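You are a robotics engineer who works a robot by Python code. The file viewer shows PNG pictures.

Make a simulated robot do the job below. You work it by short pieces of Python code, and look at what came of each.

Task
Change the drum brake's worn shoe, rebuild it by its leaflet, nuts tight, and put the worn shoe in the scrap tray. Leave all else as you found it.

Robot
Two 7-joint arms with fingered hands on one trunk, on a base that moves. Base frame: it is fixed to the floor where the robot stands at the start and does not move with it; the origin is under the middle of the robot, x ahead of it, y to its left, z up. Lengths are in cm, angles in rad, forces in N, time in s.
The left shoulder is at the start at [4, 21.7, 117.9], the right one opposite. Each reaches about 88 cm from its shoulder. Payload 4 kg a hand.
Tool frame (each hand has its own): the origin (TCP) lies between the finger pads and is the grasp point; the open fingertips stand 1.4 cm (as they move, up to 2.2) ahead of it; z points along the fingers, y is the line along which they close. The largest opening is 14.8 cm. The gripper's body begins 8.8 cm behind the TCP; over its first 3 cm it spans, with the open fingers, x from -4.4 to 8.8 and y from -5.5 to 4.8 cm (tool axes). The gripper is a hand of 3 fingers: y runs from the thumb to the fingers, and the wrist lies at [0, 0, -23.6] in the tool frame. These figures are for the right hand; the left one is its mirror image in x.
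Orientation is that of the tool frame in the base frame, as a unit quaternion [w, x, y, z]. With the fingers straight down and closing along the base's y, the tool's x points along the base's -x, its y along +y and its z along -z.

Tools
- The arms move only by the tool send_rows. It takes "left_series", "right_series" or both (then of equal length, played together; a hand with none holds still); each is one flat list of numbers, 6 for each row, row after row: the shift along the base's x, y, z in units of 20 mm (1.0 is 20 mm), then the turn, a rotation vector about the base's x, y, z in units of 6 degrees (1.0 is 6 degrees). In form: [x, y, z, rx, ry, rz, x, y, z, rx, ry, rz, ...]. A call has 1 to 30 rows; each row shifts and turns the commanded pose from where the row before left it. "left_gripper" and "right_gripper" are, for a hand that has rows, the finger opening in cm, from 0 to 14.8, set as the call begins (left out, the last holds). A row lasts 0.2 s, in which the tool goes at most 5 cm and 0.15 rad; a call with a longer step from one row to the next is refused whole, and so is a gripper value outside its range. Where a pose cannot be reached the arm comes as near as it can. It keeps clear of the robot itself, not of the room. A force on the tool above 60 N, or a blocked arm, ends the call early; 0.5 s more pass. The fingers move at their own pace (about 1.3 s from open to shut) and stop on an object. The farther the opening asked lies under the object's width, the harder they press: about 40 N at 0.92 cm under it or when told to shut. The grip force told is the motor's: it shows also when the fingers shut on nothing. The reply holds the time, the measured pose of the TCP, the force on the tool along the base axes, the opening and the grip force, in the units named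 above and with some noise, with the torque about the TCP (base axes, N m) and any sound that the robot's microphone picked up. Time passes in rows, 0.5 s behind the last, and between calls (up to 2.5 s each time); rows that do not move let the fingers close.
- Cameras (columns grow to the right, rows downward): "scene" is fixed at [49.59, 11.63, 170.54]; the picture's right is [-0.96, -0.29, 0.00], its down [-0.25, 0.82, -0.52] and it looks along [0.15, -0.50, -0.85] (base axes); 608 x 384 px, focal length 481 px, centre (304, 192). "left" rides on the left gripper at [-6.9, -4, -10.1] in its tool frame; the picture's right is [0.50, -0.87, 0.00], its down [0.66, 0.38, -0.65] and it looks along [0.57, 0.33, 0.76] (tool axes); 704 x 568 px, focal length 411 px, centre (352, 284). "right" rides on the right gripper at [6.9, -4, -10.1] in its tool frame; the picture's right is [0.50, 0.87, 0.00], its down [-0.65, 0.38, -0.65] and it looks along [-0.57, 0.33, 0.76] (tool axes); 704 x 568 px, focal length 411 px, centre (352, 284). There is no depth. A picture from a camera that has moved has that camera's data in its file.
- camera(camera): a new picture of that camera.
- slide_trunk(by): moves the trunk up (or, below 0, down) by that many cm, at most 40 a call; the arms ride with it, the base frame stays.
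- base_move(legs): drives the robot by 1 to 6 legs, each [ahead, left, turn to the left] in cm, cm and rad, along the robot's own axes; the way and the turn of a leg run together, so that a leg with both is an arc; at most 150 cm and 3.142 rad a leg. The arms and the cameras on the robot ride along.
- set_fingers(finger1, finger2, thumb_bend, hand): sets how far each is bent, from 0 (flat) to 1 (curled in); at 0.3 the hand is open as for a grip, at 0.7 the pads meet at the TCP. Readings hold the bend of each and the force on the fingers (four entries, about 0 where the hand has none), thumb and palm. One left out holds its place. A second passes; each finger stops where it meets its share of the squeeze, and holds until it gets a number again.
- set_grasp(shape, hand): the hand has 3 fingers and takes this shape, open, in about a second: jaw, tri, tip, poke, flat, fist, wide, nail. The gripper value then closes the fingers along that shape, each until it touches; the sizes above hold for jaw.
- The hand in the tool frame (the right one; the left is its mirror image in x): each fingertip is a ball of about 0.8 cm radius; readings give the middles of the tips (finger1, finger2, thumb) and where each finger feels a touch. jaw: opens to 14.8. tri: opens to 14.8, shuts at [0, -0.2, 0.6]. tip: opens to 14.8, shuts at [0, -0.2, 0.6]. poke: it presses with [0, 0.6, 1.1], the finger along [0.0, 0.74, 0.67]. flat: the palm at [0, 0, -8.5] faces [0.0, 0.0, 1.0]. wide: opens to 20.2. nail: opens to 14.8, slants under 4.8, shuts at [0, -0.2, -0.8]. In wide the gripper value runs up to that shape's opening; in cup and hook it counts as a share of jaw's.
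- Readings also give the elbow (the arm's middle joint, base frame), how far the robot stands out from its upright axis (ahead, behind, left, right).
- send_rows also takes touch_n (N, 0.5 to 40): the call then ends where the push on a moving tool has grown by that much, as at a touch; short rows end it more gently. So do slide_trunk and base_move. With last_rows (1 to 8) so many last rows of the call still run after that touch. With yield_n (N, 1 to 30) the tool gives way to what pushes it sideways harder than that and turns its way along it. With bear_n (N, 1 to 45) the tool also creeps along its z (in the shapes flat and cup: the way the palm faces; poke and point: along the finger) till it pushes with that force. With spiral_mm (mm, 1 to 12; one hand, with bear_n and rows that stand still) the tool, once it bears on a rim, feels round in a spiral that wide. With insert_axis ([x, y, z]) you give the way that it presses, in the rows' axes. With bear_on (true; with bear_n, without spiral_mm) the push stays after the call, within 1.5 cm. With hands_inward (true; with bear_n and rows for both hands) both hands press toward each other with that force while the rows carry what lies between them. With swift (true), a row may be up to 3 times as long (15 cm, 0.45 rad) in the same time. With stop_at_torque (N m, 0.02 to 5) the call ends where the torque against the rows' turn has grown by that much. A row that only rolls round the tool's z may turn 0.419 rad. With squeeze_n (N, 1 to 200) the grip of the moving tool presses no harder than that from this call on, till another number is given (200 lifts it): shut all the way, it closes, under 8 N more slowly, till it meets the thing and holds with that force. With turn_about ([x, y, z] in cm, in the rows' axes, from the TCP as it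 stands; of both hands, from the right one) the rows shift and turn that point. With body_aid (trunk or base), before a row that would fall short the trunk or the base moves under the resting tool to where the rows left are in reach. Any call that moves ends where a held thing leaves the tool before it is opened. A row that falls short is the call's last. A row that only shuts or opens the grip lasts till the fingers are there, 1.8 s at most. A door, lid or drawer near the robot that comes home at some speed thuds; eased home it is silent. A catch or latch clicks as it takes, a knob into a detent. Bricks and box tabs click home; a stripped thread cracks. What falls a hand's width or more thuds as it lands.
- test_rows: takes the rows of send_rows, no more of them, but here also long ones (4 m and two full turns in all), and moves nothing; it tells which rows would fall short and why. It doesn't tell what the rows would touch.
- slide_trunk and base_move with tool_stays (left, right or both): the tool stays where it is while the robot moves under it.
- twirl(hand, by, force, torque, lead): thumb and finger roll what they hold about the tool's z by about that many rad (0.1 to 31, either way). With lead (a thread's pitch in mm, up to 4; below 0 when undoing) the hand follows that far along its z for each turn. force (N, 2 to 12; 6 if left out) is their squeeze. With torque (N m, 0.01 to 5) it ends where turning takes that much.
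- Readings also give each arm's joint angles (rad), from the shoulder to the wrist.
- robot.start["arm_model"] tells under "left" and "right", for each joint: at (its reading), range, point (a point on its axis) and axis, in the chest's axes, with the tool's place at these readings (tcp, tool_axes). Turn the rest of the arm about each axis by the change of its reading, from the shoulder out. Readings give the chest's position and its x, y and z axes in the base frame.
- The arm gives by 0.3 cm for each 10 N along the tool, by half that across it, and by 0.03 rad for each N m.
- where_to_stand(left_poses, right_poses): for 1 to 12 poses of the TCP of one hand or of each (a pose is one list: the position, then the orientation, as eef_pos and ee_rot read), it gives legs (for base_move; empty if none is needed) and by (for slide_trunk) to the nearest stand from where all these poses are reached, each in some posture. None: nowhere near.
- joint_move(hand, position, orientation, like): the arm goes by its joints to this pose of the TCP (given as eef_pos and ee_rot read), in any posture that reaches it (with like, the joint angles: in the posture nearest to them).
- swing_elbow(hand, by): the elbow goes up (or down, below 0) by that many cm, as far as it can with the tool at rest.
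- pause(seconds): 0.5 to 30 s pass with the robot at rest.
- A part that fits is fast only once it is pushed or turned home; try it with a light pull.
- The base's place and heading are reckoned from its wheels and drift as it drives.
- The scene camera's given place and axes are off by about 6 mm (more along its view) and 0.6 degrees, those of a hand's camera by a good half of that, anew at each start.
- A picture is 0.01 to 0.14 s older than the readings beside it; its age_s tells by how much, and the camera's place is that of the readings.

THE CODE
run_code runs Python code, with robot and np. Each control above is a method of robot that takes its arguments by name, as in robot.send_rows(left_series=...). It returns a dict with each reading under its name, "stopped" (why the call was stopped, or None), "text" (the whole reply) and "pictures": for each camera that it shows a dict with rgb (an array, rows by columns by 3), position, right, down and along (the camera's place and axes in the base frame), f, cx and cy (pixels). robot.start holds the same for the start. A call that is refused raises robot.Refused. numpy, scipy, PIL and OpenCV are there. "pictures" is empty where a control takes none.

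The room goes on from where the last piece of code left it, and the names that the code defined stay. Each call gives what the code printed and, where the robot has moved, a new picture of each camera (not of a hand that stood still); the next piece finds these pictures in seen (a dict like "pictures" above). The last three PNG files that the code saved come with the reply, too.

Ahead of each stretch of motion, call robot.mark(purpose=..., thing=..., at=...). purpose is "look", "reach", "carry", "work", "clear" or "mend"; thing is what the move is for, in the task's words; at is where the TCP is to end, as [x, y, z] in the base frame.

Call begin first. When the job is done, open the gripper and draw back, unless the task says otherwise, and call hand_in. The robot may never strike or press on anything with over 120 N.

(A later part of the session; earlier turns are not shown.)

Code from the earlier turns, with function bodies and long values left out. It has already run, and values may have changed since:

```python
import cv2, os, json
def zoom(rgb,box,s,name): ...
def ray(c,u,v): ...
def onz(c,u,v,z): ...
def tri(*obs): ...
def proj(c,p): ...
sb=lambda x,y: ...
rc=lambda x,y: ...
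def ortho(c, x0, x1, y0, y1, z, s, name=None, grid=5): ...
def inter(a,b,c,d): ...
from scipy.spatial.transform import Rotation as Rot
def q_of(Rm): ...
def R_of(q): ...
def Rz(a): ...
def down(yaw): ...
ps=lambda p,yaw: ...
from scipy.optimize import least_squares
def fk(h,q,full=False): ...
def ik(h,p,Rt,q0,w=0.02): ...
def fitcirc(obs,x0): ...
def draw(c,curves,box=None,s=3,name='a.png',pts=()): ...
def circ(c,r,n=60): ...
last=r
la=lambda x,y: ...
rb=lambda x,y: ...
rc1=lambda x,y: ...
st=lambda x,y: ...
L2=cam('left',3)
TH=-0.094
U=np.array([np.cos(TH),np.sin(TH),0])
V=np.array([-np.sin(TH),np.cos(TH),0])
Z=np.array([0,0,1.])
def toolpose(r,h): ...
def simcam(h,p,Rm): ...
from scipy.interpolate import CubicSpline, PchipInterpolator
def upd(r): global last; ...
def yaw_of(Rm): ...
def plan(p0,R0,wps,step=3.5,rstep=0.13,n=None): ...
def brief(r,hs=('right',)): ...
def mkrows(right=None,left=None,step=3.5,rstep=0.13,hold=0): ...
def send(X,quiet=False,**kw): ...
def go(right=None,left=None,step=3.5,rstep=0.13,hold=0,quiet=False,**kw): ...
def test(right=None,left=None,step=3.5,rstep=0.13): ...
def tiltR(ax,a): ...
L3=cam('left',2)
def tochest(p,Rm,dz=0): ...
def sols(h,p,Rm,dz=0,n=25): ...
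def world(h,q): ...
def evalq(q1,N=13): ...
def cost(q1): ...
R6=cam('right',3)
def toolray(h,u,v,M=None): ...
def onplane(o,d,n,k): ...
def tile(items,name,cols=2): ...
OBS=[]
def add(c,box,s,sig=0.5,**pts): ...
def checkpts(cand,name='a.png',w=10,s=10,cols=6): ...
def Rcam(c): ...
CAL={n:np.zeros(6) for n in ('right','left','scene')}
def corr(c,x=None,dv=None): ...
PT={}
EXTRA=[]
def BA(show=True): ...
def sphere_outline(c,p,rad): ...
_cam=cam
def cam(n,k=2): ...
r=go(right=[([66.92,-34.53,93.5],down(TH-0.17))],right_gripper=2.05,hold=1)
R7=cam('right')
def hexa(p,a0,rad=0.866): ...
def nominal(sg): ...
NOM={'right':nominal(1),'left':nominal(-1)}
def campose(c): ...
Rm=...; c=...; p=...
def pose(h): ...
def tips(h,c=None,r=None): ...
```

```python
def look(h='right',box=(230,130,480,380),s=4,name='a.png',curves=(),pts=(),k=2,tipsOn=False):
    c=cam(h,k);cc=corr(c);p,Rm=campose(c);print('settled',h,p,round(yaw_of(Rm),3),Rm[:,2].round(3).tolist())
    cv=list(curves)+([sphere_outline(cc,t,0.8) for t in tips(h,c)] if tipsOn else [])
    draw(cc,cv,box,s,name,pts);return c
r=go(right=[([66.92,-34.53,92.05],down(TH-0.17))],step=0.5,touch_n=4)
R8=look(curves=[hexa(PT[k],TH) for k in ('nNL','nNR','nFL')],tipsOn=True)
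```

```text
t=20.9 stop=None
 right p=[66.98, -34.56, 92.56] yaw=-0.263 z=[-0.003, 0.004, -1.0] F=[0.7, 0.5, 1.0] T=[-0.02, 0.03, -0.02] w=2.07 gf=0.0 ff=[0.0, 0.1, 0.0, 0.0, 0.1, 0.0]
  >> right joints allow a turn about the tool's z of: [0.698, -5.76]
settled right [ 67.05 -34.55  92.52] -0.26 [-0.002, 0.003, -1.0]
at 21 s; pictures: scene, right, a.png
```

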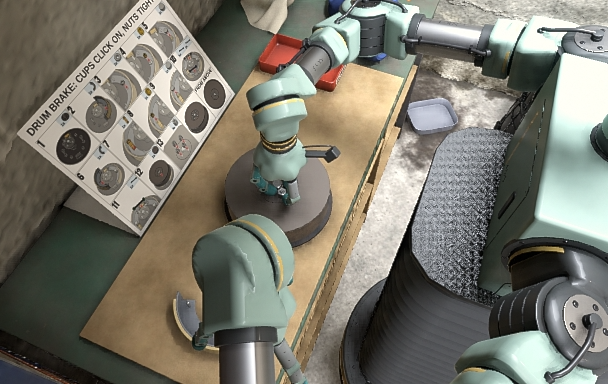

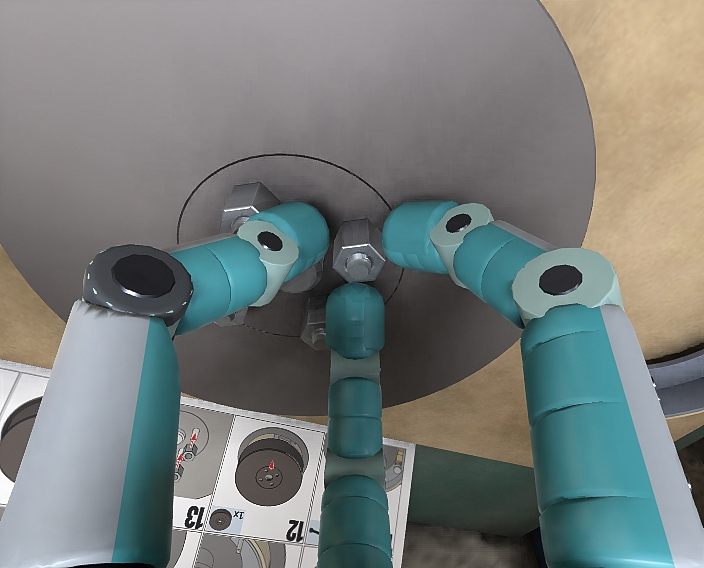

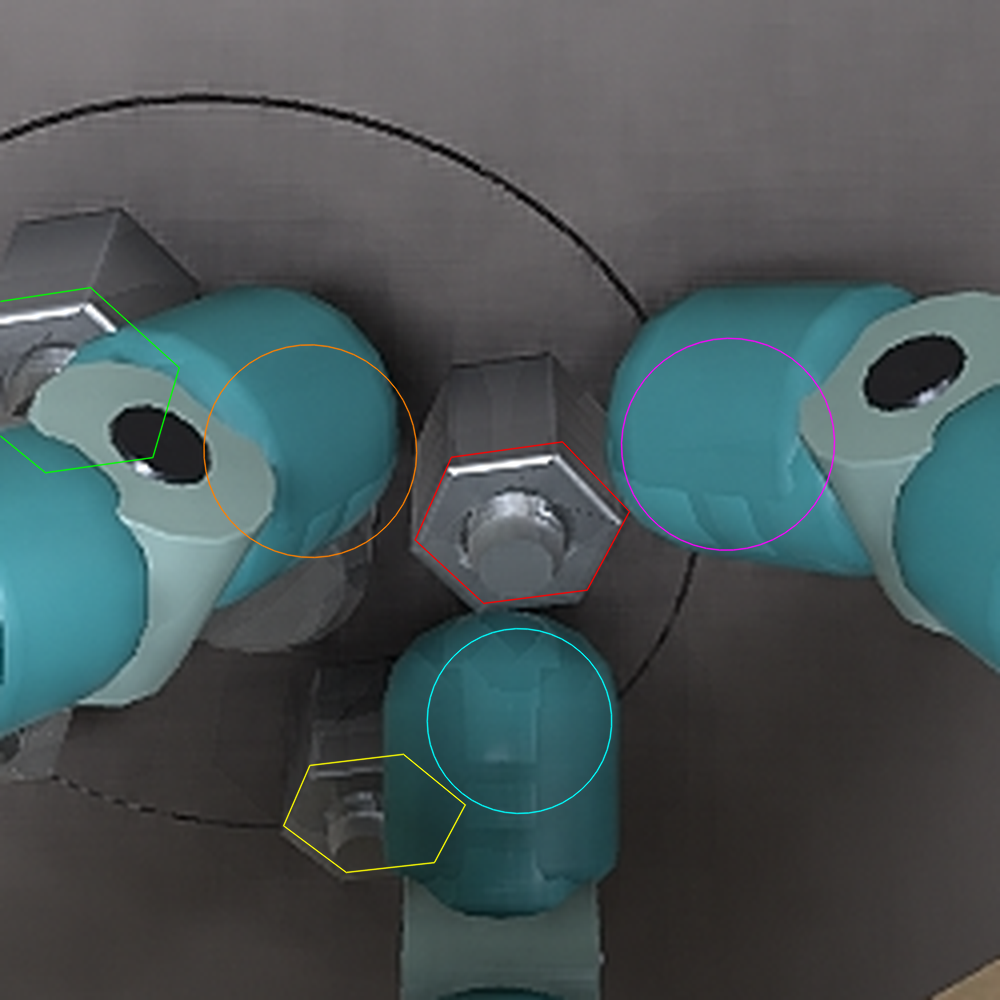

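```python
import re
def cmdpos(h):
    t=robot.test_rows(**{h+'_series':[0.]*6})['text']
    m=re.search(h+r' fingertips at the last pose[^:]*: (\[\[.*\]\])',t);T=np.array(json.loads(m.group(1)))
    Rm=campose(cam(h,1))[1]
    return T.mean(0)-Rm@np.array(last[h+'_fingertips']).mean(0),Rm
def rel(h,d,rv=(0,0,0),n=1,hold=0,**kw):
    X=np.tile(np.r_[np.array(d,float)/2/n,np.array(rv,float)/np.radians(6)/n],(n,1))
    return send({h:np.r_[X,np.zeros((hold,6))]},**kw)
r=rel('right',[0,0.05,-0.5],n=2,touch_n=4)
print(cmdpos('right')[0])
if not r['stopped']:
    robot.mark(purpose='work',thing='drum nut',at=[66.95,-34.5,92.05])
    r=upd(robot.twirl(hand='right',by=-0.8,force=10,lead=-1.5));print(r['text'])
R9=look()
```

```text
t=21.7 stop=None
 right p=[66.86, -34.38, 92.03] yaw=-0.263 z=[-0.003, 0.004, -1.0] F=[0.0, -0.2, 0.1] T=[-0.07, 0.0, 0.03] w=2.07 gf=0.2 ff=[0.1, 0.1, 0.0, 0.1, 0.9, 0.1]
  >> right_touch: [-, -, [-0.17, -2.8, 0.2]]
  >> right joints allow a turn about the tool's z of: [0.698, -5.76]
[ 67.   -34.49  91.97]
time_s: 28.9
left_eef_pos: [59.94, -4.61, 105.17]
left_ee_rot: [0.0, 0.049, 0.999, 0.0]
left_force: [-0.4, -0.4, 0.6]
left_mean force: [-0.01, 0.08, -0.09]
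left_wrist_torque: [0.01, -0.02, 0.0]
left_grip_width: 14.78
left_gripper_force: 0.1
left_shape: jaw
left_bend: [0.3, 0.3, 0.3]
left_finger forces: [0.0, 0.0, 0.0, 0.0, 0.0, 0.0]
left_fingertips: [[-7.04, 4.11, 0.58], [7.12, 4.06, 0.62], [0.02, -8.23, 0.58]]
left_joint angles: [1.878, 1.154, -1.527, 2.229, -2.035, 2.178, -1.229]
left_elbow: [46.69, 19.54, 123.12]
right_eef_pos: [67.05, -34.45, 92.13]
right_ee_rot: [0.001, -0.264, 0.965, 0.004]
right_force: [-1.6, 3.1, 1.9]
right_mean force: [-1.27, 0.53, 1.42]
right_wrist_torque: [0.02, -0.04, 0.07]
right_grip_width: 1.93
right_gripper_force: 0.1
right_shape: tip
right_bend: [0.66, 0.64, 0.65]
right_finger forces: [0.1, 0.0, 0.0, 0.0, 9.3, 0.0]
right_fingertips: [[1.36, 0.75, 0.44], [-1.68, 0.86, 0.67], [-0.06, -1.51, 0.44]]
right_touch: [-, -, [-0.28, -1.55, 0.99]]
right_joint angles: [1.501, 0.197, -1.534, 1.696, -2.271, 1.939, 1.808]
right_elbow: [58.78, -62.07, 115.49]
trunk travel left (down, up): [-35.0, 15.6]
robot x, y, heading: [21.09, -32.15, -0.094]
stands out: [51.9, 27.6, 60.7, 31.0]
chest position: [21.57, -31.93, 117.75]
chest axes: [[0.9954, -0.0954, -0.0036], [0.0954, 0.9954, -0.002], [0.0037, 0.0016, 1.0]]
fingers rolled: -0.803
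strokes: 1
settled right [ 66.99 -34.41  92.18] 0.536 [0.001, 0.008, -1.0]
at 29 s; pictures: scene, right, a.png
```

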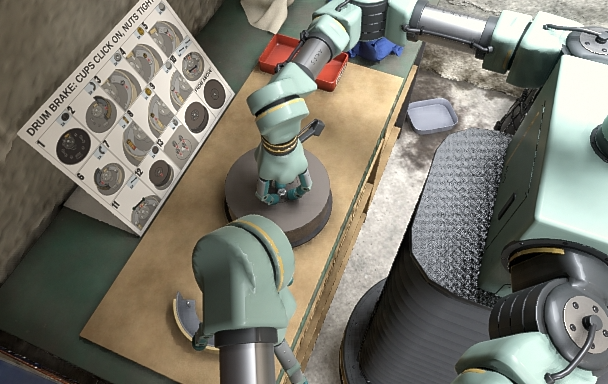

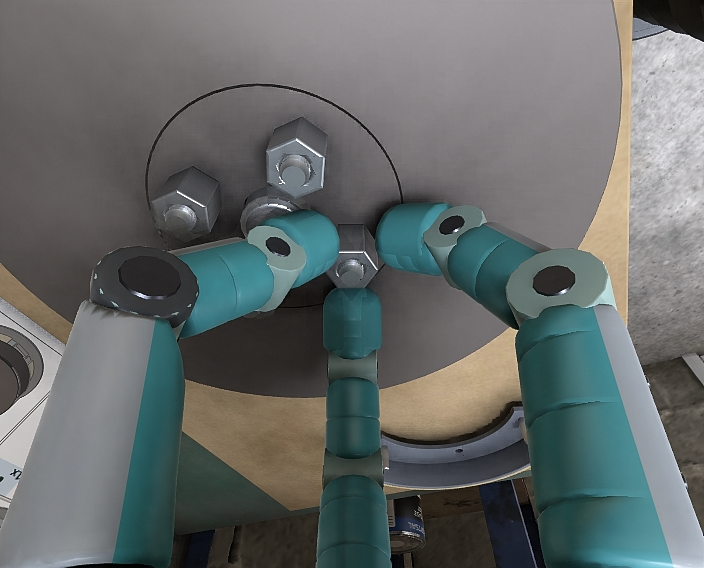

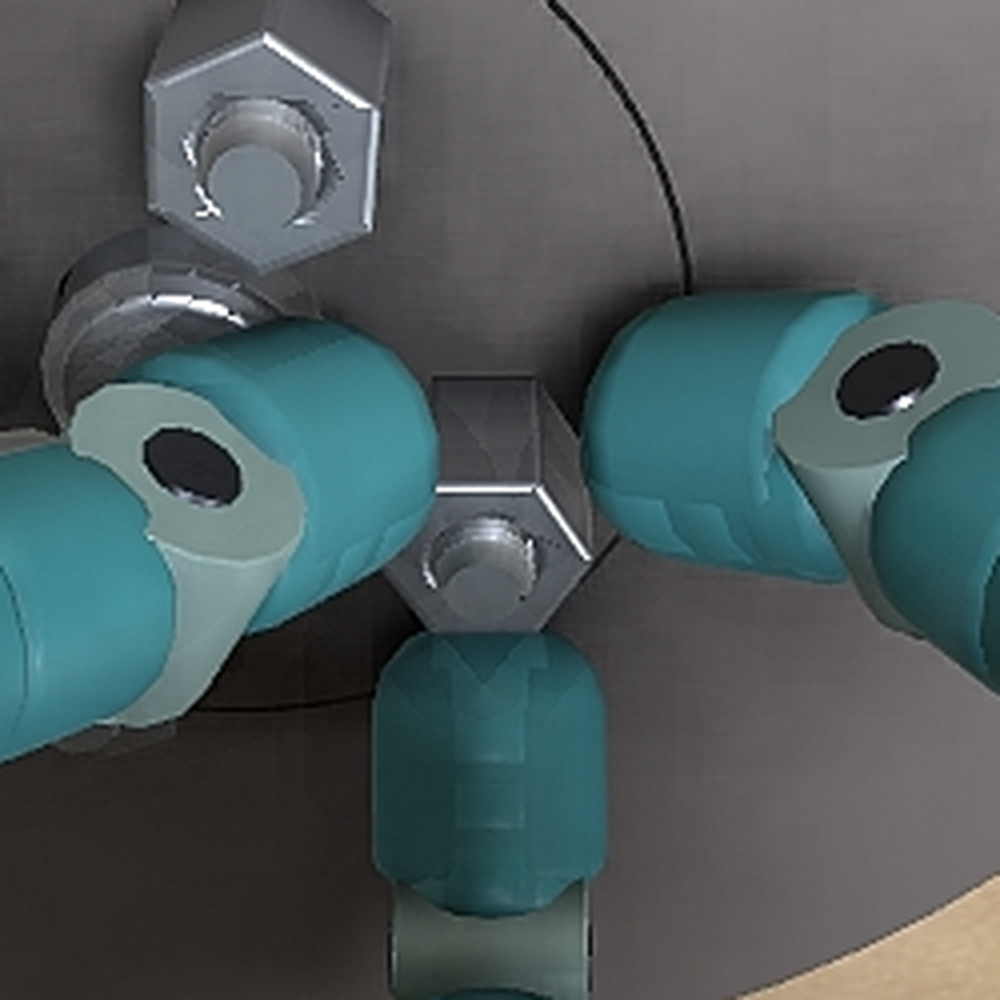

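```python
def tw(h='right',**kw):
    r=upd(robot.twirl(hand=h,**kw));brief(r,(h,));print(r[h+'_fingertips']);return r
r=rel('right',[0,-0.05,0.17],quiet=True)
r=tw(by=-4.2,force=8,lead=-2)
R10=look()
```

```text
t=42.4 stop=None
 right p=[67.1, -34.28, 92.38] yaw=-1.554 z=[-0.001, 0.001, -1.0] F=[-0.6, 0.1, -0.2] T=[-0.04, -0.01, 0.03] w=2.26 gf=0.0 ff=[0.0, 1.1, 0.0, 0.1, 0.1, 0.0]
  >> left_mean force: [-0.09, 0.04, -0.13]
  >> right_mean force: [0.04, 0.49, 0.43]
  >> right_touch: [-, [-1.4, 0.93, 1.39], -]
  >> fingers rolled: -4.206
  >> strokes: 2
[[1.67, 0.89, 0.59], [-1.67, 0.91, 0.57], [0.0, -1.76, 0.5]]
settled right [ 67.22 -34.34  92.38] -1.552 [-0.003, 0.001, -1.0]
at 42 s; pictures: scene, right, a.png
```

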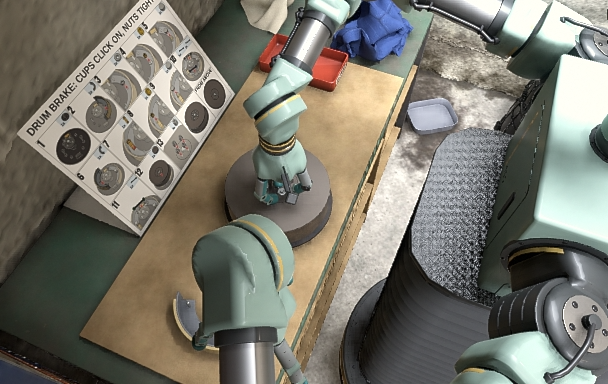

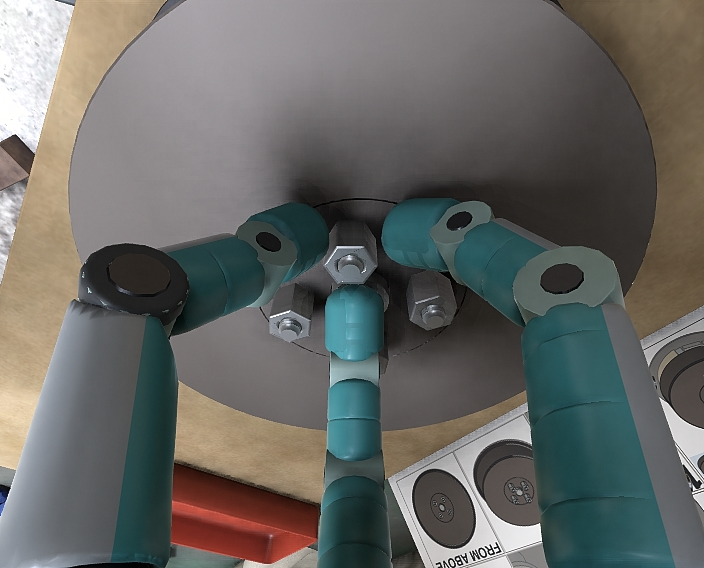

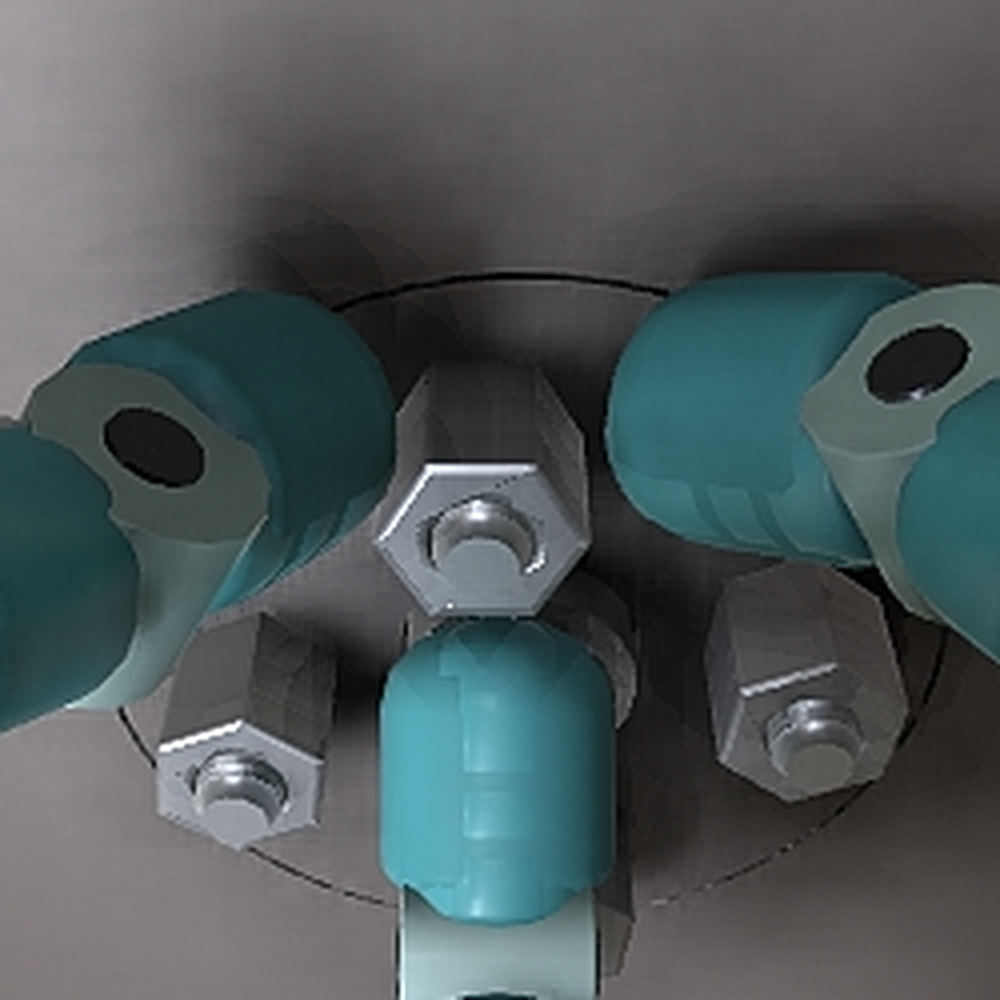

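```python
R9=R9;R10=cam('right',3)
tile([(R8,(320,205,390,295),8),(R10,(315,205,385,295),8)],'a.png')
zoom(R10['rgb'],(255,210,470,355),6,'b.png')
zoom(R9['rgb'],(140,100,400,300),5,'c.png')
```

```text
at 42 s; pictures: a.png, b.png, c.png
```

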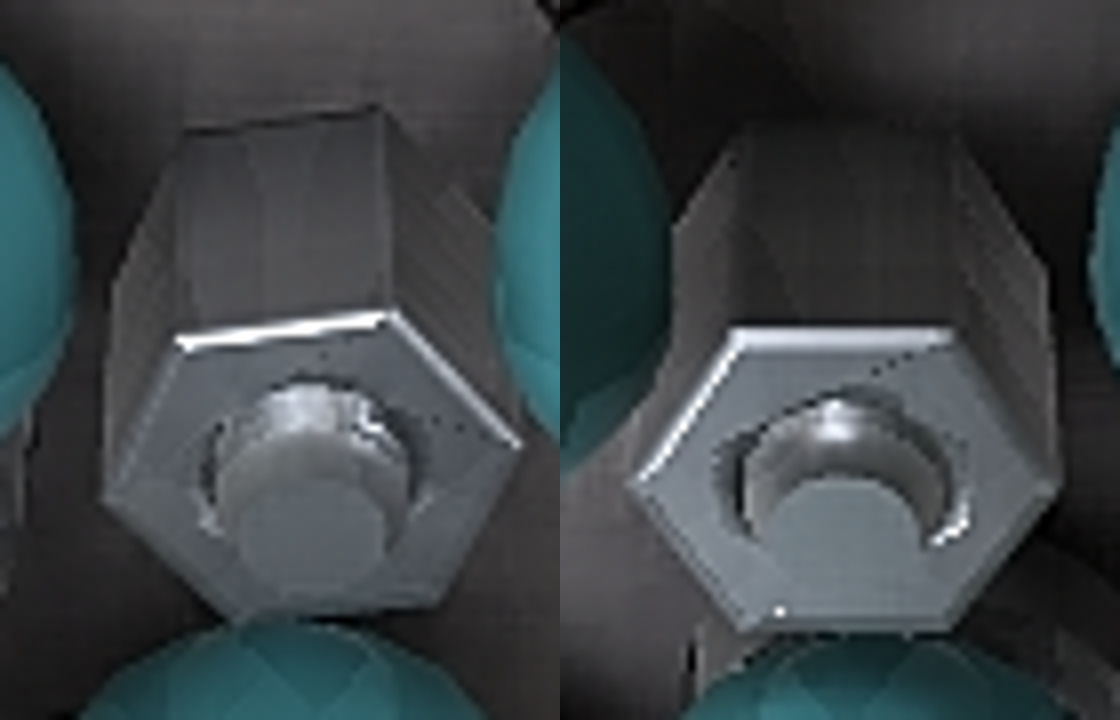

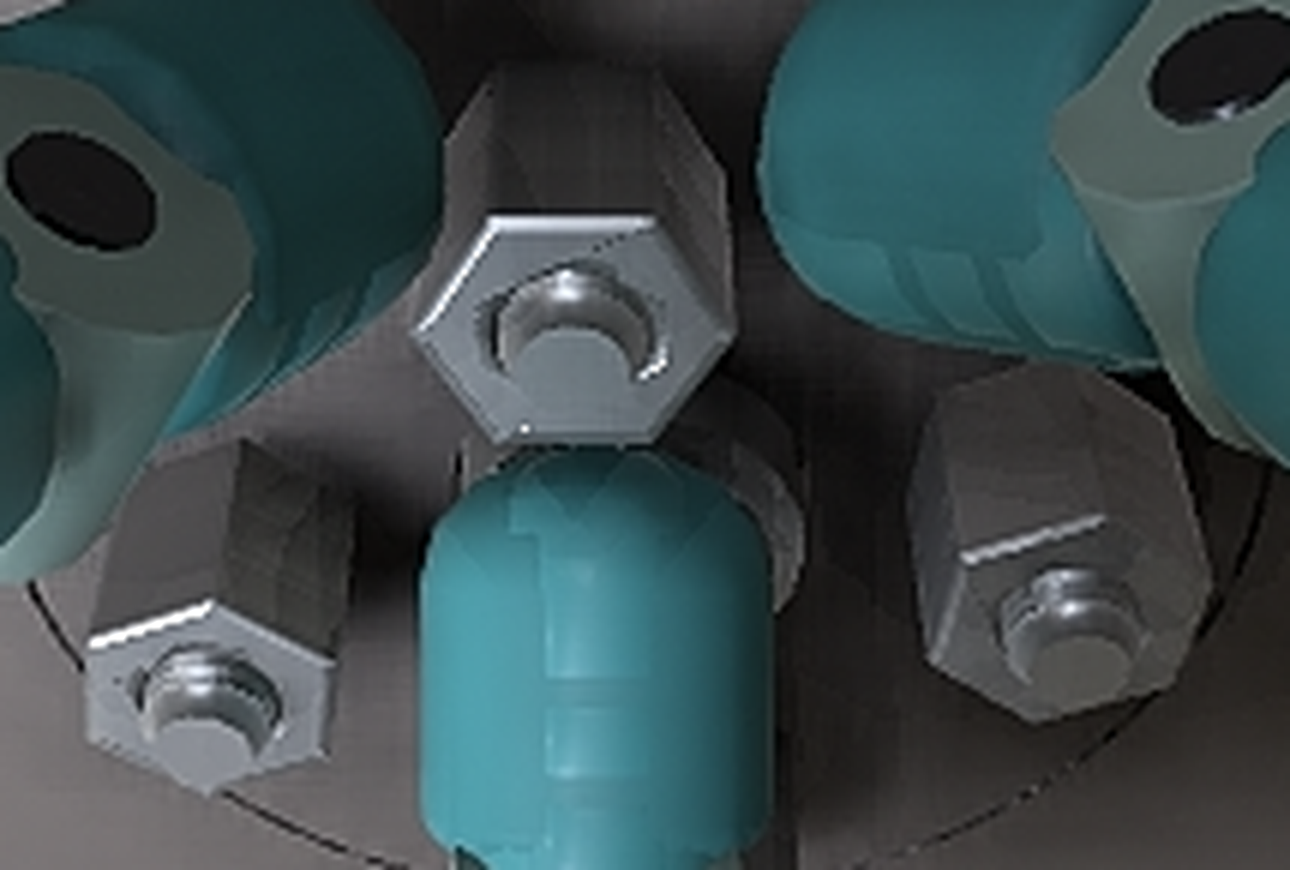

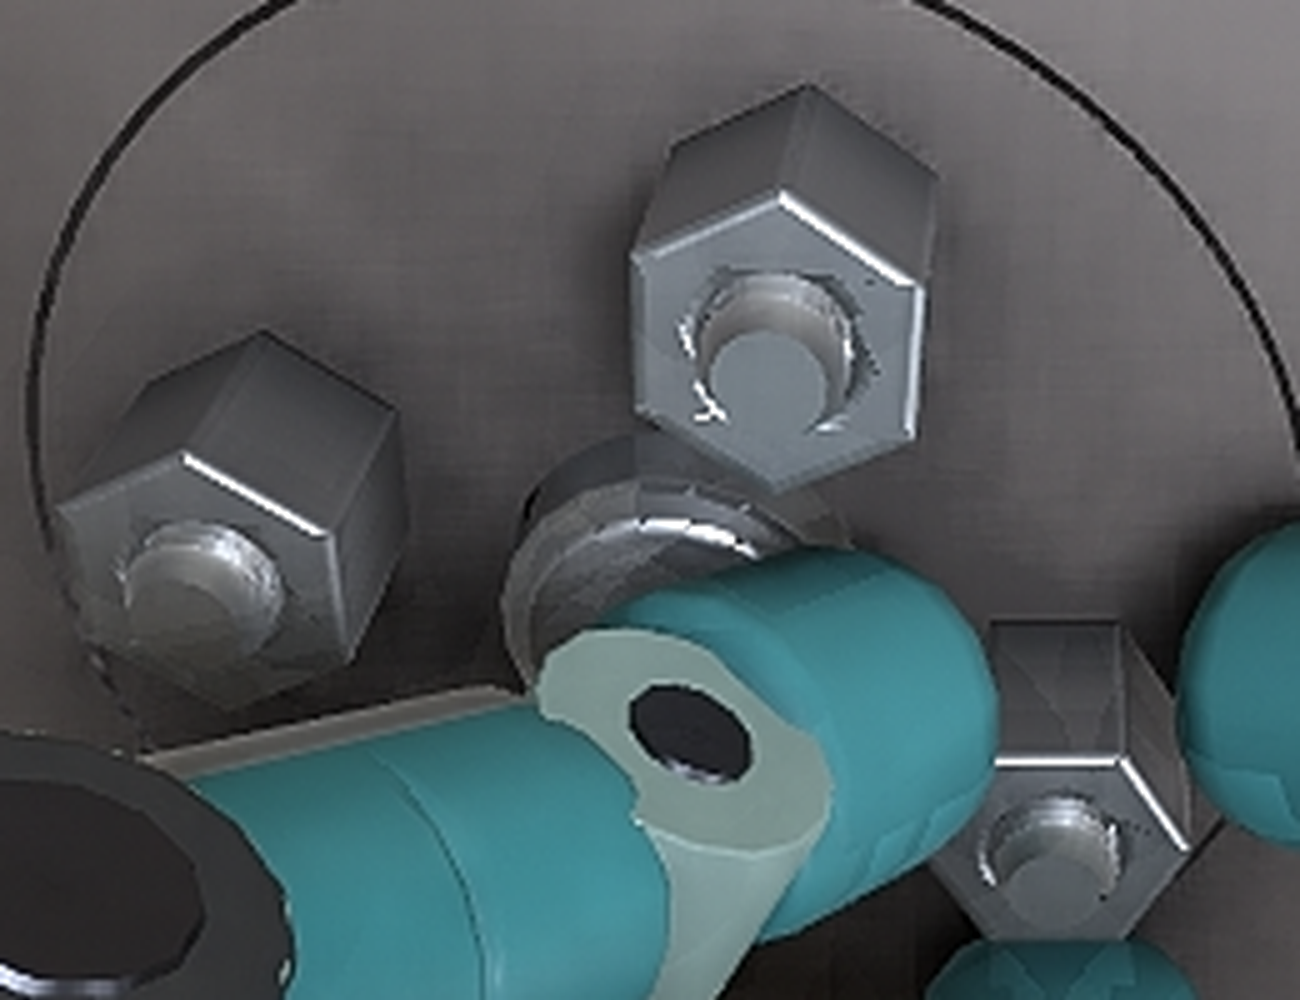

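```python
add(R10,(255,210),6,nNR=(209,695),sNR=(204,760),nFL=(1069,620),sFL=(1077,680),sNL=(572,377))
add(R9,(140,100),5,nNR=(779,343),sNR=(768,388),nFR=(204,582),sFR=(184,622),sNL=(1053,895))
add(R8,(320,205),8,nNL=(313,472),sNL=(311,535),t1=(178,338),t2=(393,308),b1=(183,130),b2=(378,105))
VSIG=np.array([.07]*3+[.002]*3)
import inspect
src=inspect.getsource(BA) if False else None
def BA(show=True):
    names=sorted({o[1] for o in OBS});views=[]
    for o in OBS:
        if not any(o[0] is v for v in views): views.append(o[0])
    for k in names:
        if k not in PT:
            ob=[(corr(o[0]),o[2],o[3]) for o in OBS if o[1]==k]
            PT[k]=tri(*ob)[0] if len(ob)>1 else onz(*ob[0],90)
    nv=len(views);idx=[[i for i,o in enumerate(OBS) if o[0] is v] for v in views]
    x0=np.r_[CAL['right'],CAL['left'],CAL['scene'],np.zeros(3),np.zeros(6*nv),np.concatenate([PT[k] for k in names])]
    pi=np.array([names.index(o[1]) for o in OBS]);uv=np.array([o[2:4] for o in OBS]);sg=np.array([o[4] for o in OBS])
    def f(x,det=False):
        cal=dict(right=x[:6],left=x[6:12],scene=x[12:18]);Pp=x[21+6*nv:].reshape(-1,3);res=np.zeros((len(OBS),2))
        for j,v in enumerate(views):
            c=corr(v,cal[v['name']],x[21+6*j:27+6*j] if v['name']!='scene' else None)
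            if v.get('pre'):
                Q=Rz(x[20]);c['position']=Q@c['position']+[x[18],x[19],0]
                for k in ('right','down','along'): c[k]=Q@c[k]
            res[idx[j]]=proj(c,Pp[pi[idx[j]]])-uv[idx[j]]
        if det: return res
        pr=np.r_[x[:3]/.3,x[3:6]/.006,x[6:9]/.3,x[9:12]/.006,x[12:15]/.8,x[15:18]/.012,x[18:20]/1.0,x[20]/.01,(x[21:21+6*nv].reshape(-1,6)/VSIG).ravel()]
        Pd=dict(zip(names,Pp))
        ex=[e(Pd,cal) for e in EXTRA]
        return np.r_[(res/sg[:,None]).ravel(),pr,np.concatenate([np.atleast_1d(a) for a in ex]) if ex else [],(x[21+6*nv:]-x0[21+6*nv:])/50]
    s=least_squares(f,x0,x_scale='jac');x=s.x
    CAL.update(right=x[:6],left=x[6:12],scene=x[12:18])
    PT.update(zip(names,x[21+6*nv:].reshape(-1,3)))
    for j,v in enumerate(views): v['dv']=x[21+6*j:27+6*j] if v['name']!='scene' else None
    sd=np.sqrt(np.diag(np.linalg.inv(s.jac.T@s.jac)))
    if show:
        res=f(x,True);print('cost',round(s.cost,1),'n',len(OBS),'drift',x[18:21])
        for i,n in enumerate(('right','left','scene')): print(n,x[6*i:6*i+3],np.degrees(x[6*i+3:6*i+6]),'sd',sd[6*i:6*i+3],np.degrees(sd[6*i+3:6*i+6]))
        for j,k in enumerate(names): 
            if show==True or k in show: print(k,PT[k],sd[21+6*nv+3*j:24+6*nv+3*j])
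        for o,e in zip(OBS,res):
            if np.linalg.norm(e)>2.5*o[4]: print('  big',o[0]['name'],o[0]['position'],o[1],e)
def best(c): return corr(c,None,c.get('dv'))
BA(['nNL','nNR','nFL','nFR','sNL','hub','b1','t1','mNL'])
print(R8['dv'],R9['dv'],R10['dv'])
c=best(R10)
uvh=np.array([(733,328),(949,328),(1060,485),(949,632),(735,632),(627,485)],float);uvh[:,0]-=560;uvh=uvh/8+[315,205]
for z in (91.7,91.8,91.9,92,92.1):
    H=np.array([onz(c,u,v,z) for u,v in uvh]);print(z,H.mean(0),np.linalg.norm(H-H.mean(0),axis=1).mean().round(4))
c=best(R8)
uvh=np.array([(178,338),(393,308),(523,447),(450,600),(232,628),(103,497)],float)/8+[320,205]
H=np.array([onz(c,u,v,PT['nNL'][2]) for u,v in uvh]);print(H.mean(0),np.linalg.norm(H-H.mean(0),axis=1).mean().round(4))
```

```text
cost 27.1 n 87 drift [ 0.09 -0.61  0.  ]
right [-0.09 -0.31  0.24] [-0.   -0.17 -0.06] sd [0.07 0.13 0.13] [0.15 0.13 0.16]
left [-0.4  -0.03 -0.08] [ 0.16 -0.3  -0.15] sd [0.17 0.19 0.18] [0.29 0.28 0.26]
scene [ 0.43 -0.63  0.47] [0.1 0.4 0.6] sd [0.54 0.48 0.56] [0.29 0.33 0.21]
b1 [ 66.57 -35.12  90.37] [0.06 0.06 0.21]
hub [ 68.7  -36.44  91.03] [0.06 0.06 0.2 ]
mNL [58.95  3.8  83.18] [0.15 0.21 0.35]
nFL [ 70.69 -34.81  91.83] [0.06 0.06 0.2 ]
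nFR [ 70.3  -38.47  91.84] [0.06 0.06 0.2 ]
nNL [ 67.06 -34.42  91.87] [0.06 0.06 0.2 ]
nNR [ 66.67 -38.06  91.8 ] [0.06 0.06 0.2 ]
sNL [ 67.07 -34.43  92.26] [0.05 0.06 0.2 ]
t1 [ 66.56 -35.11  91.88] [0.06 0.06 0.21]
[-0.02  0.01 -0.01 -0.    0.    0.  ] [-0.08  0.   -0.03 -0.    0.    0.  ] [-0.01  0.02  0.01  0.   -0.   -0.  ]
91.7 [ 67.14 -34.58  91.7 ] 0.8849
91.8 [ 67.1  -34.51  91.8 ] 0.8764
91.9 [ 67.06 -34.44  91.9 ] 0.8679
92 [ 67.02 -34.37  92.  ] 0.8594
92.1 [ 66.98 -34.3   92.1 ] 0.851
[ 67.07 -34.42  91.87] 0.8595
at 42 s; pictures: none, as the robot has not moved
```

```python
r=tw(by=-12,force=8,lead=-1.25)
R11=look(box=(290,190,420,320),s=7)
```

```text
t=101.8 stop=None
 right p=[67.03, -34.39, 92.57] yaw=-2.124 z=[-0.013, 0.002, -1.0] F=[0.1, -0.3, -0.2] T=[0.02, 0.0, 0.04] w=1.86 gf=0.0 ff=[0.1, 0.0, 0.0, 0.0, 0.0, 0.0]
  >> left_mean force: [-0.06, -0.1, -0.05]
  >> right_mean force: [-0.13, -0.59, -0.34]
  >> fingers rolled: -12.008
  >> strokes: 5
[[1.52, 0.85, 0.64], [-1.53, 0.8, 0.57], [-0.04, -1.57, 0.64]]
settled right [ 67.06 -34.34  92.46] -2.125 [-0.01, 0.002, -1.0]
at 102 s; pictures: scene, right, a.png
```

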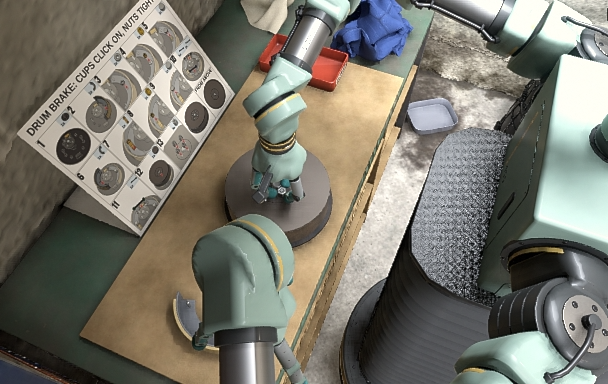

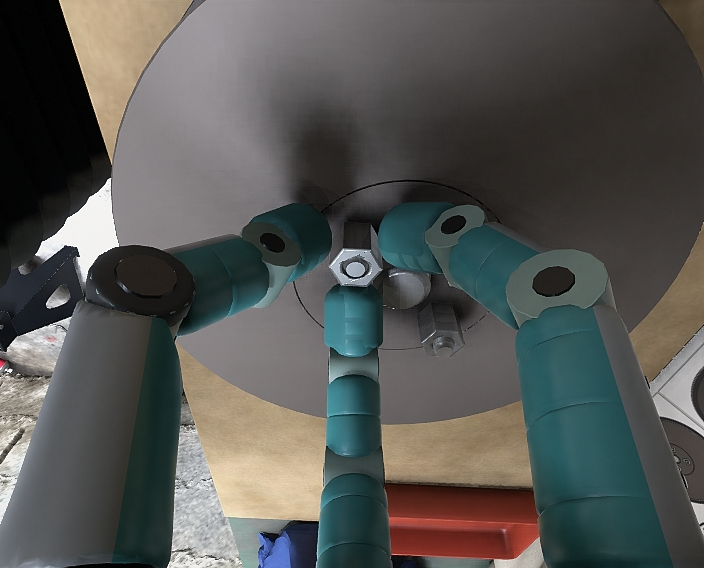

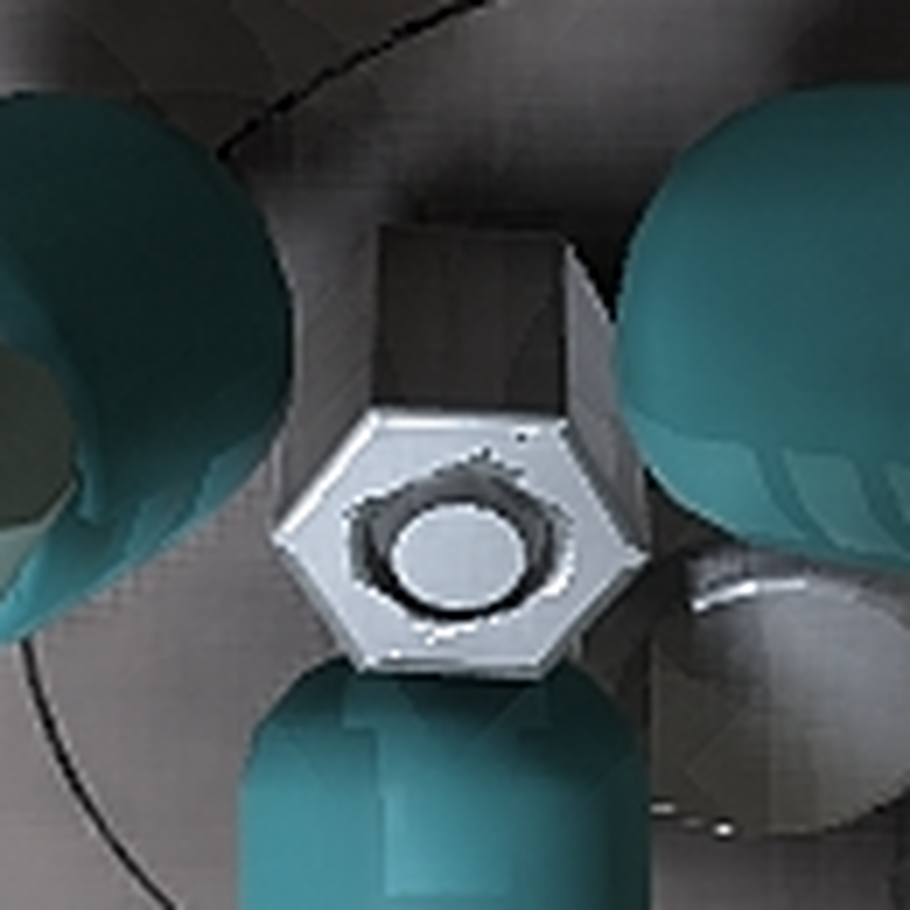

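```python
import time
t0=time.time()
r=tw(by=-20,force=8,lead=-1.25)
print(time.time()-t0)
R12=look(box=(290,190,420,320),s=7)
```

```text
t=119.2 stop=it has come off its thread and is still held
 right p=[67.14, -34.19, 93.13] yaw=-1.247 z=[-0.006, 0.002, -1.0] F=[-0.1, -0.8, -0.8] T=[-0.04, 0.0, -0.01] w=1.36 gf=5.6 ff=[5.0, 4.6, 0.1, 0.1, 4.4, 0.2]
  >> right_touch: [[0.72, 0.45, 0.53], [-0.5, 0.36, 0.6], [-0.05, -0.79, 0.48]]
  >> fingers rolled: -4.014
  >> strokes: 2
  >> stopped: it has come off its thread and is still held
[[1.14, 0.72, 0.51], [-1.12, 0.61, 0.53], [0.0, -1.4, 0.55]]
60.27876567840576
settled right [ 67.03 -34.37  93.  ] -1.245 [-0.009, 0.001, -1.0]
at 119 s; pictures: scene, right, a.png
```

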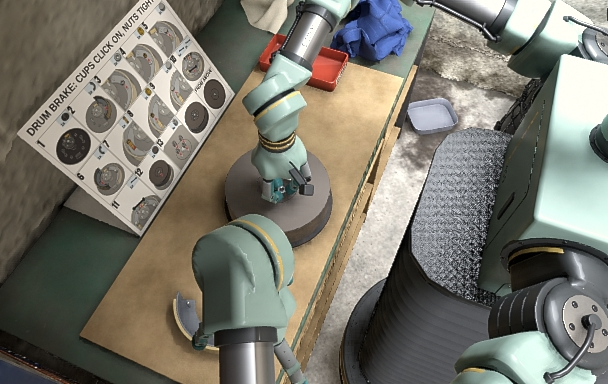

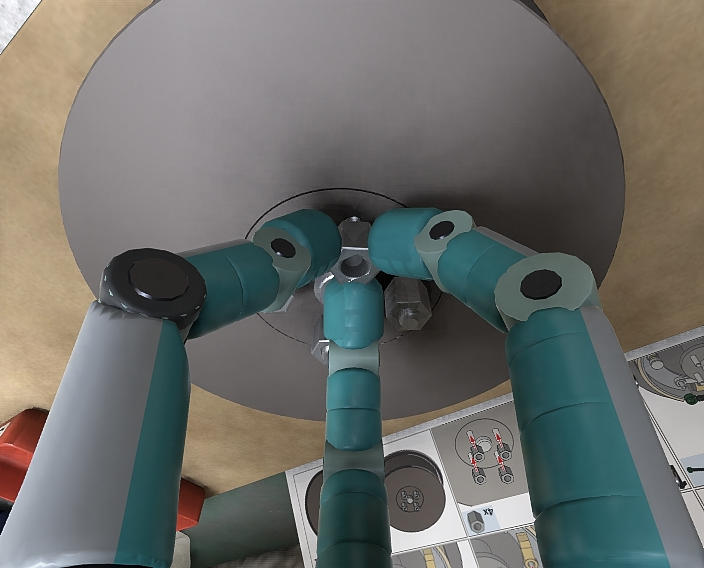

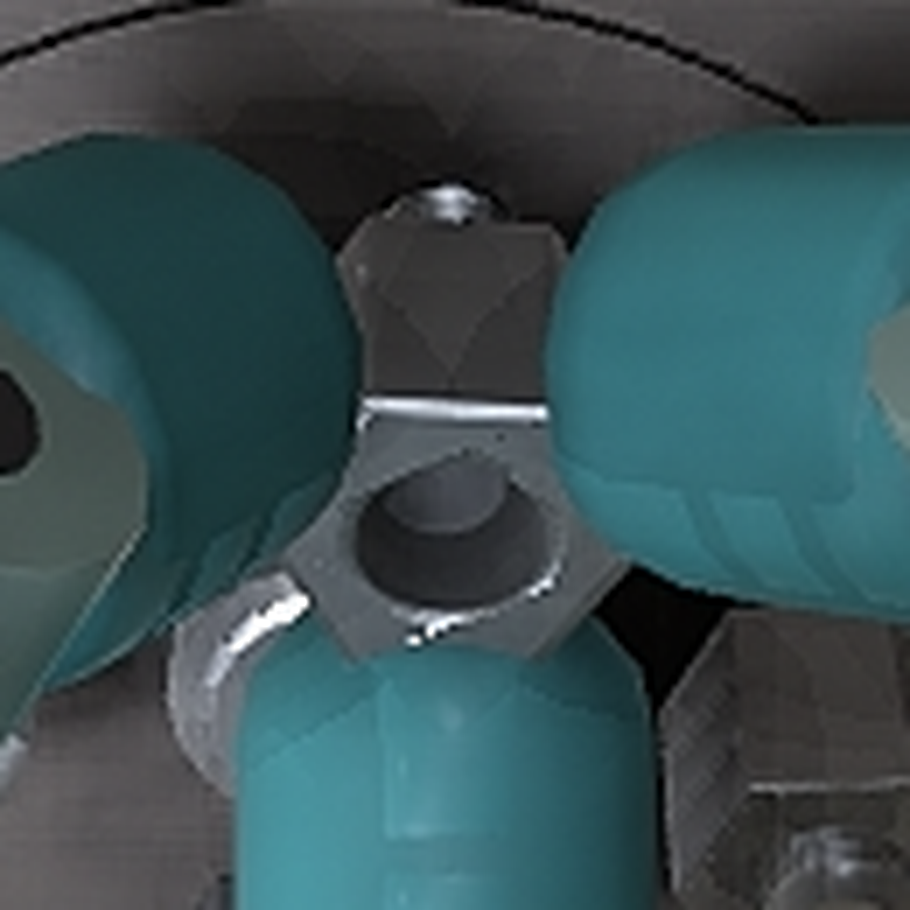

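```python
C0=np.array([68.68,-36.44,0]);ZM=83.15
def B(u,v,z): return C0+U*u+V*v+Z*z
def uvof(p): d=np.array(p)-C0;return np.array([d@U,d@V,p[2]])
def state(h):
    p,Rm=cmdpos(h)
    zt=Rm[:,2];ax=np.cross([0,0,-1.],zt);s=np.linalg.norm(ax);tilt=ax/s*np.arctan2(s,-zt[2]) if s>1e-9 else np.zeros(3)
    y=yaw_of(Rot.from_rotvec(-tilt).as_matrix()@Rm);j7=last[h+'_joint angles'][6]
    ref=2.15-j7 if h=='right' else j7+0.9
    y+=2*np.pi*np.round((ref-y)/(2*np.pi))
    return np.r_[p,y,tilt]
def Rof(s): return Rot.from_rotvec(s[4:7]).as_matrix()@down(s[3])
def W(p,yaw=None,tilt=(0,0,0)): return np.r_[np.array(p,float),np.nan if yaw is None else yaw,np.array(tilt,float)]
def plan2(s0,wps,step,rstep):
    Sx=[s0]
    for w in wps:
        w=np.array(w,float)
        if np.isnan(w[3]): w[3]=Sx[-1][3]
        Sx.append(w)
    Sx=np.array(Sx);d=np.diff(Sx,axis=0)
    seg=np.maximum(np.maximum(np.linalg.norm(d[:,:3],axis=1)/step,np.linalg.norm(d[:,3:],axis=1)/rstep),1e-3)
    if len(wps)>1: seg=np.maximum(seg,1.5)
    T=np.r_[0,np.cumsum(seg)];fp=PchipInterpolator(T,Sx)
    def rows(n):
        w=np.ones(n)
        if n>=4: w[0]=w[-1]=0.5
        if n>=8: w[0]=w[-1]=0.35;w[1]=w[-2]=0.75
        t=np.clip(np.r_[0,np.cumsum(w)]/w.sum()*T[-1],0,T[-1]);Q=fp(t);Rr_=Rot.from_matrix([Rof(q) for q in Q])
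        return np.c_[np.diff(Q[:,:3],axis=0)/2,(Rr_[1:]*Rr_[:-1].inv()).as_rotvec()/np.radians(6)]
    n=max(1,int(np.ceil(T[-1])))
    if n>=3:n+=1
    if n>=8:n+=1
    while True:
        x=rows(n)
        if np.linalg.norm(x[:,:3],axis=1).max()*2<4.9 and np.linalg.norm(x[:,3:],axis=1).max()*np.radians(6)<0.149: break
        n+=1
    return n,rows
def mk(right=None,left=None,step=3.5,rstep=0.14,hold=0):
    pl={h:plan2(state(h),w,step,rstep) for h,w in (('right',right),('left',left)) if w is not None}
    n=max(v[0] for v in pl.values())
    return {h:np.r_[v[1](n),np.zeros((hold,6))] for h,v in pl.items()}
def chk(X):
    Y={}
    for h,x in X.items():
        if len(x)>30:   # merge pairs for the test
            m=int(np.ceil(len(x)/30));y=[]
            for i in range(0,len(x),m):
                Rr_=Rot.identity()
                for a in x[i:i+m]: Rr_=Rot.from_rotvec(a[3:]*np.radians(6))*Rr_
                y.append(np.r_[x[i:i+m,:3].sum(0),Rr_.as_rotvec()/np.radians(6)])
            x=np.array(y)
        Y[h]=x
    return robot.test_rows(**{h+'_series':[float(a) for a in x.ravel()] for h,x in Y.items()})['text']
def mv(right=None,left=None,step=3.5,rstep=0.14,hold=0,quiet=False,**kw):
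    X=mk(right,left,step,rstep,hold);t=chk(X)
    if not t.startswith('every row is in reach'): raise RuntimeError(t)
    return send(X,quiet,**kw)
def brief(r,hs=('right',)):
    s='t=%s stop=%s'%(r.get('time_s'),r.get('stopped'))
    for h in hs:
        p,Rm=toolpose(r,h)
        s+='\n %s p=%s yaw=%.3f z=%s F=%s T=%s w=%s gf=%s ff=%s'%(h,p.tolist(),yaw_of(Rm),np.round(Rm[:,2],3).tolist(),r[h+'_force'],r[h+'_wrist_torque'],r[h+'_grip_width'],r[h+'_gripper_force'],r[h+'_finger forces'])
    ex=[l for l in r['text'].split('\n') if l and not l.split(':')[0] in robot.start and 'joints allow' not in l and not l.startswith('stopped') and not any(l.startswith(o+'_') for o in ('left','right') if o not in hs)]
    print(s+''.join('\n  >> '+l for l in ex))
NUTP=[B(-10,v,ZM) for v in (-28.5,-24,-19.5,-15)]
s=state('right');print(s)
robot.mark(purpose='carry',thing='drum nut',at=list(NUTP[0]+[0,0,1.8]))
r=mv([W(s[:3]+[0,0,2.2])],step=0.9)
R13=look(box=(290,190,420,320),s=7)
```

```text
[ 67.03 -34.4   93.1    5.04   0.     0.01   0.  ]
t=120.4 stop=None
 right p=[67.04, -34.37, 95.26] yaw=-1.245 z=[0.001, 0.004, -1.0] F=[-0.2, 0.8, 0.4] T=[-0.01, 0.01, 0.0] w=1.36 gf=27.7 ff=[24.4, 24.4, 0.1, 0.0, 25.0, 0.0]
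  >> right_touch: [[0.71, 0.41, 0.55], [-0.55, 0.36, 0.47], [0.01, -0.73, 0.39]]
settled right [ 67.04 -34.33  95.19] -1.245 [-0.001, 0.004, -1.0]
at 120 s; pictures: scene, right, a.png
```

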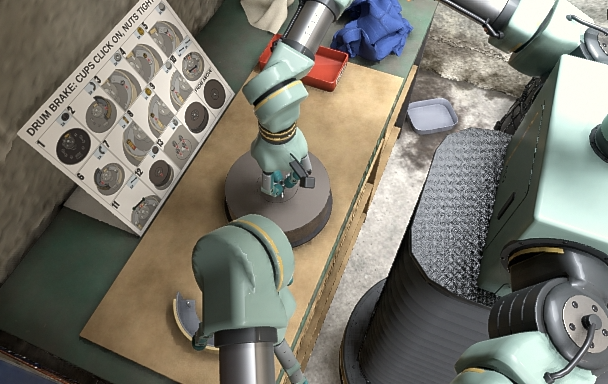

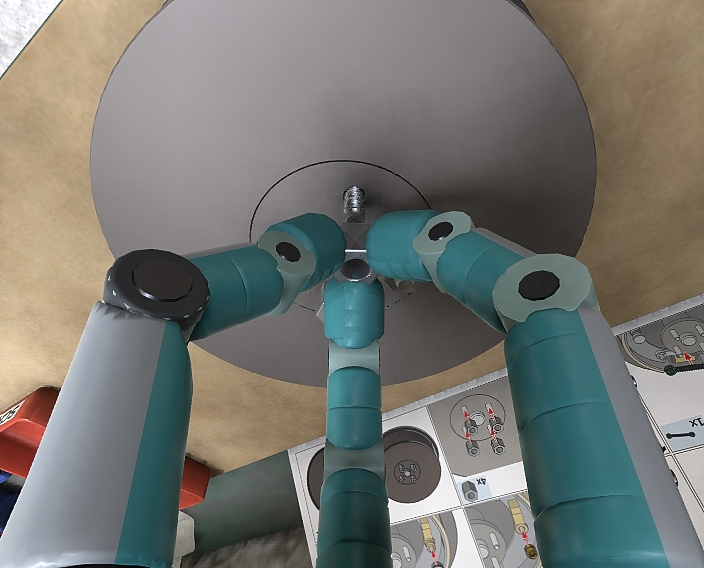

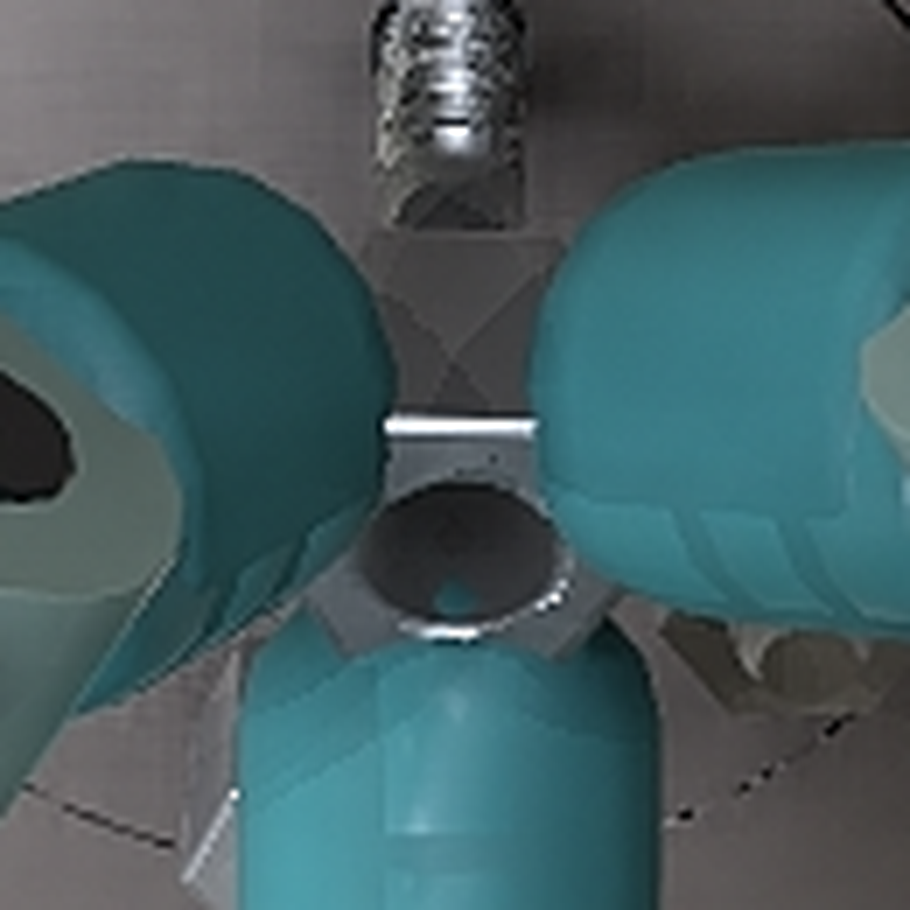

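```python
p=NUTP[0]
r=mv([W(B(-6,-13,95.3),4.1),W(p+[0,0,7],3.2),W(p+[0,0,2.7],3.05)],squeeze_n=10)
r=rel('right',[0,0,-1.5],n=6,touch_n=2.5)
R14=look(box=(290,190,420,320),s=7)
```

```text
t=124.4 stop=None
 right p=[55.95, -63.72, 86.01] yaw=3.052 z=[-0.002, -0.008, -1.0] F=[0.7, 0.9, 0.4] T=[0.0, 0.0, 0.01] w=1.24 gf=7.1 ff=[6.4, 6.2, 0.1, 0.0, 5.9, 0.1]
  >> right_touch: [[0.67, 0.37, 0.58], [-0.66, 0.38, 0.66], [0.01, -0.85, 0.43]]
t=126.1 stop=stopped in row 6 (right hand): the force on the tool changed by as much as was asked; the commanded pose now lies on the row's line, as far along as the tool got
 right p=[56.09, -64.02, 85.07] yaw=3.054 z=[-0.002, -0.006, -1.0] F=[-0.3, -0.4, 0.9] T=[0.04, 0.01, 0.04] w=1.29 gf=8.8 ff=[8.1, 7.7, 0.0, 0.0, 7.8, 0.0]
  >> right_touch: [[0.71, 0.39, 0.58], [-0.68, 0.32, 0.58], [0.0, -0.82, 0.45]]
settled right [ 56.07 -64.06  84.95] 3.051 [-0.001, -0.004, -1.0]
at 126 s; pictures: scene, right, a.png
```

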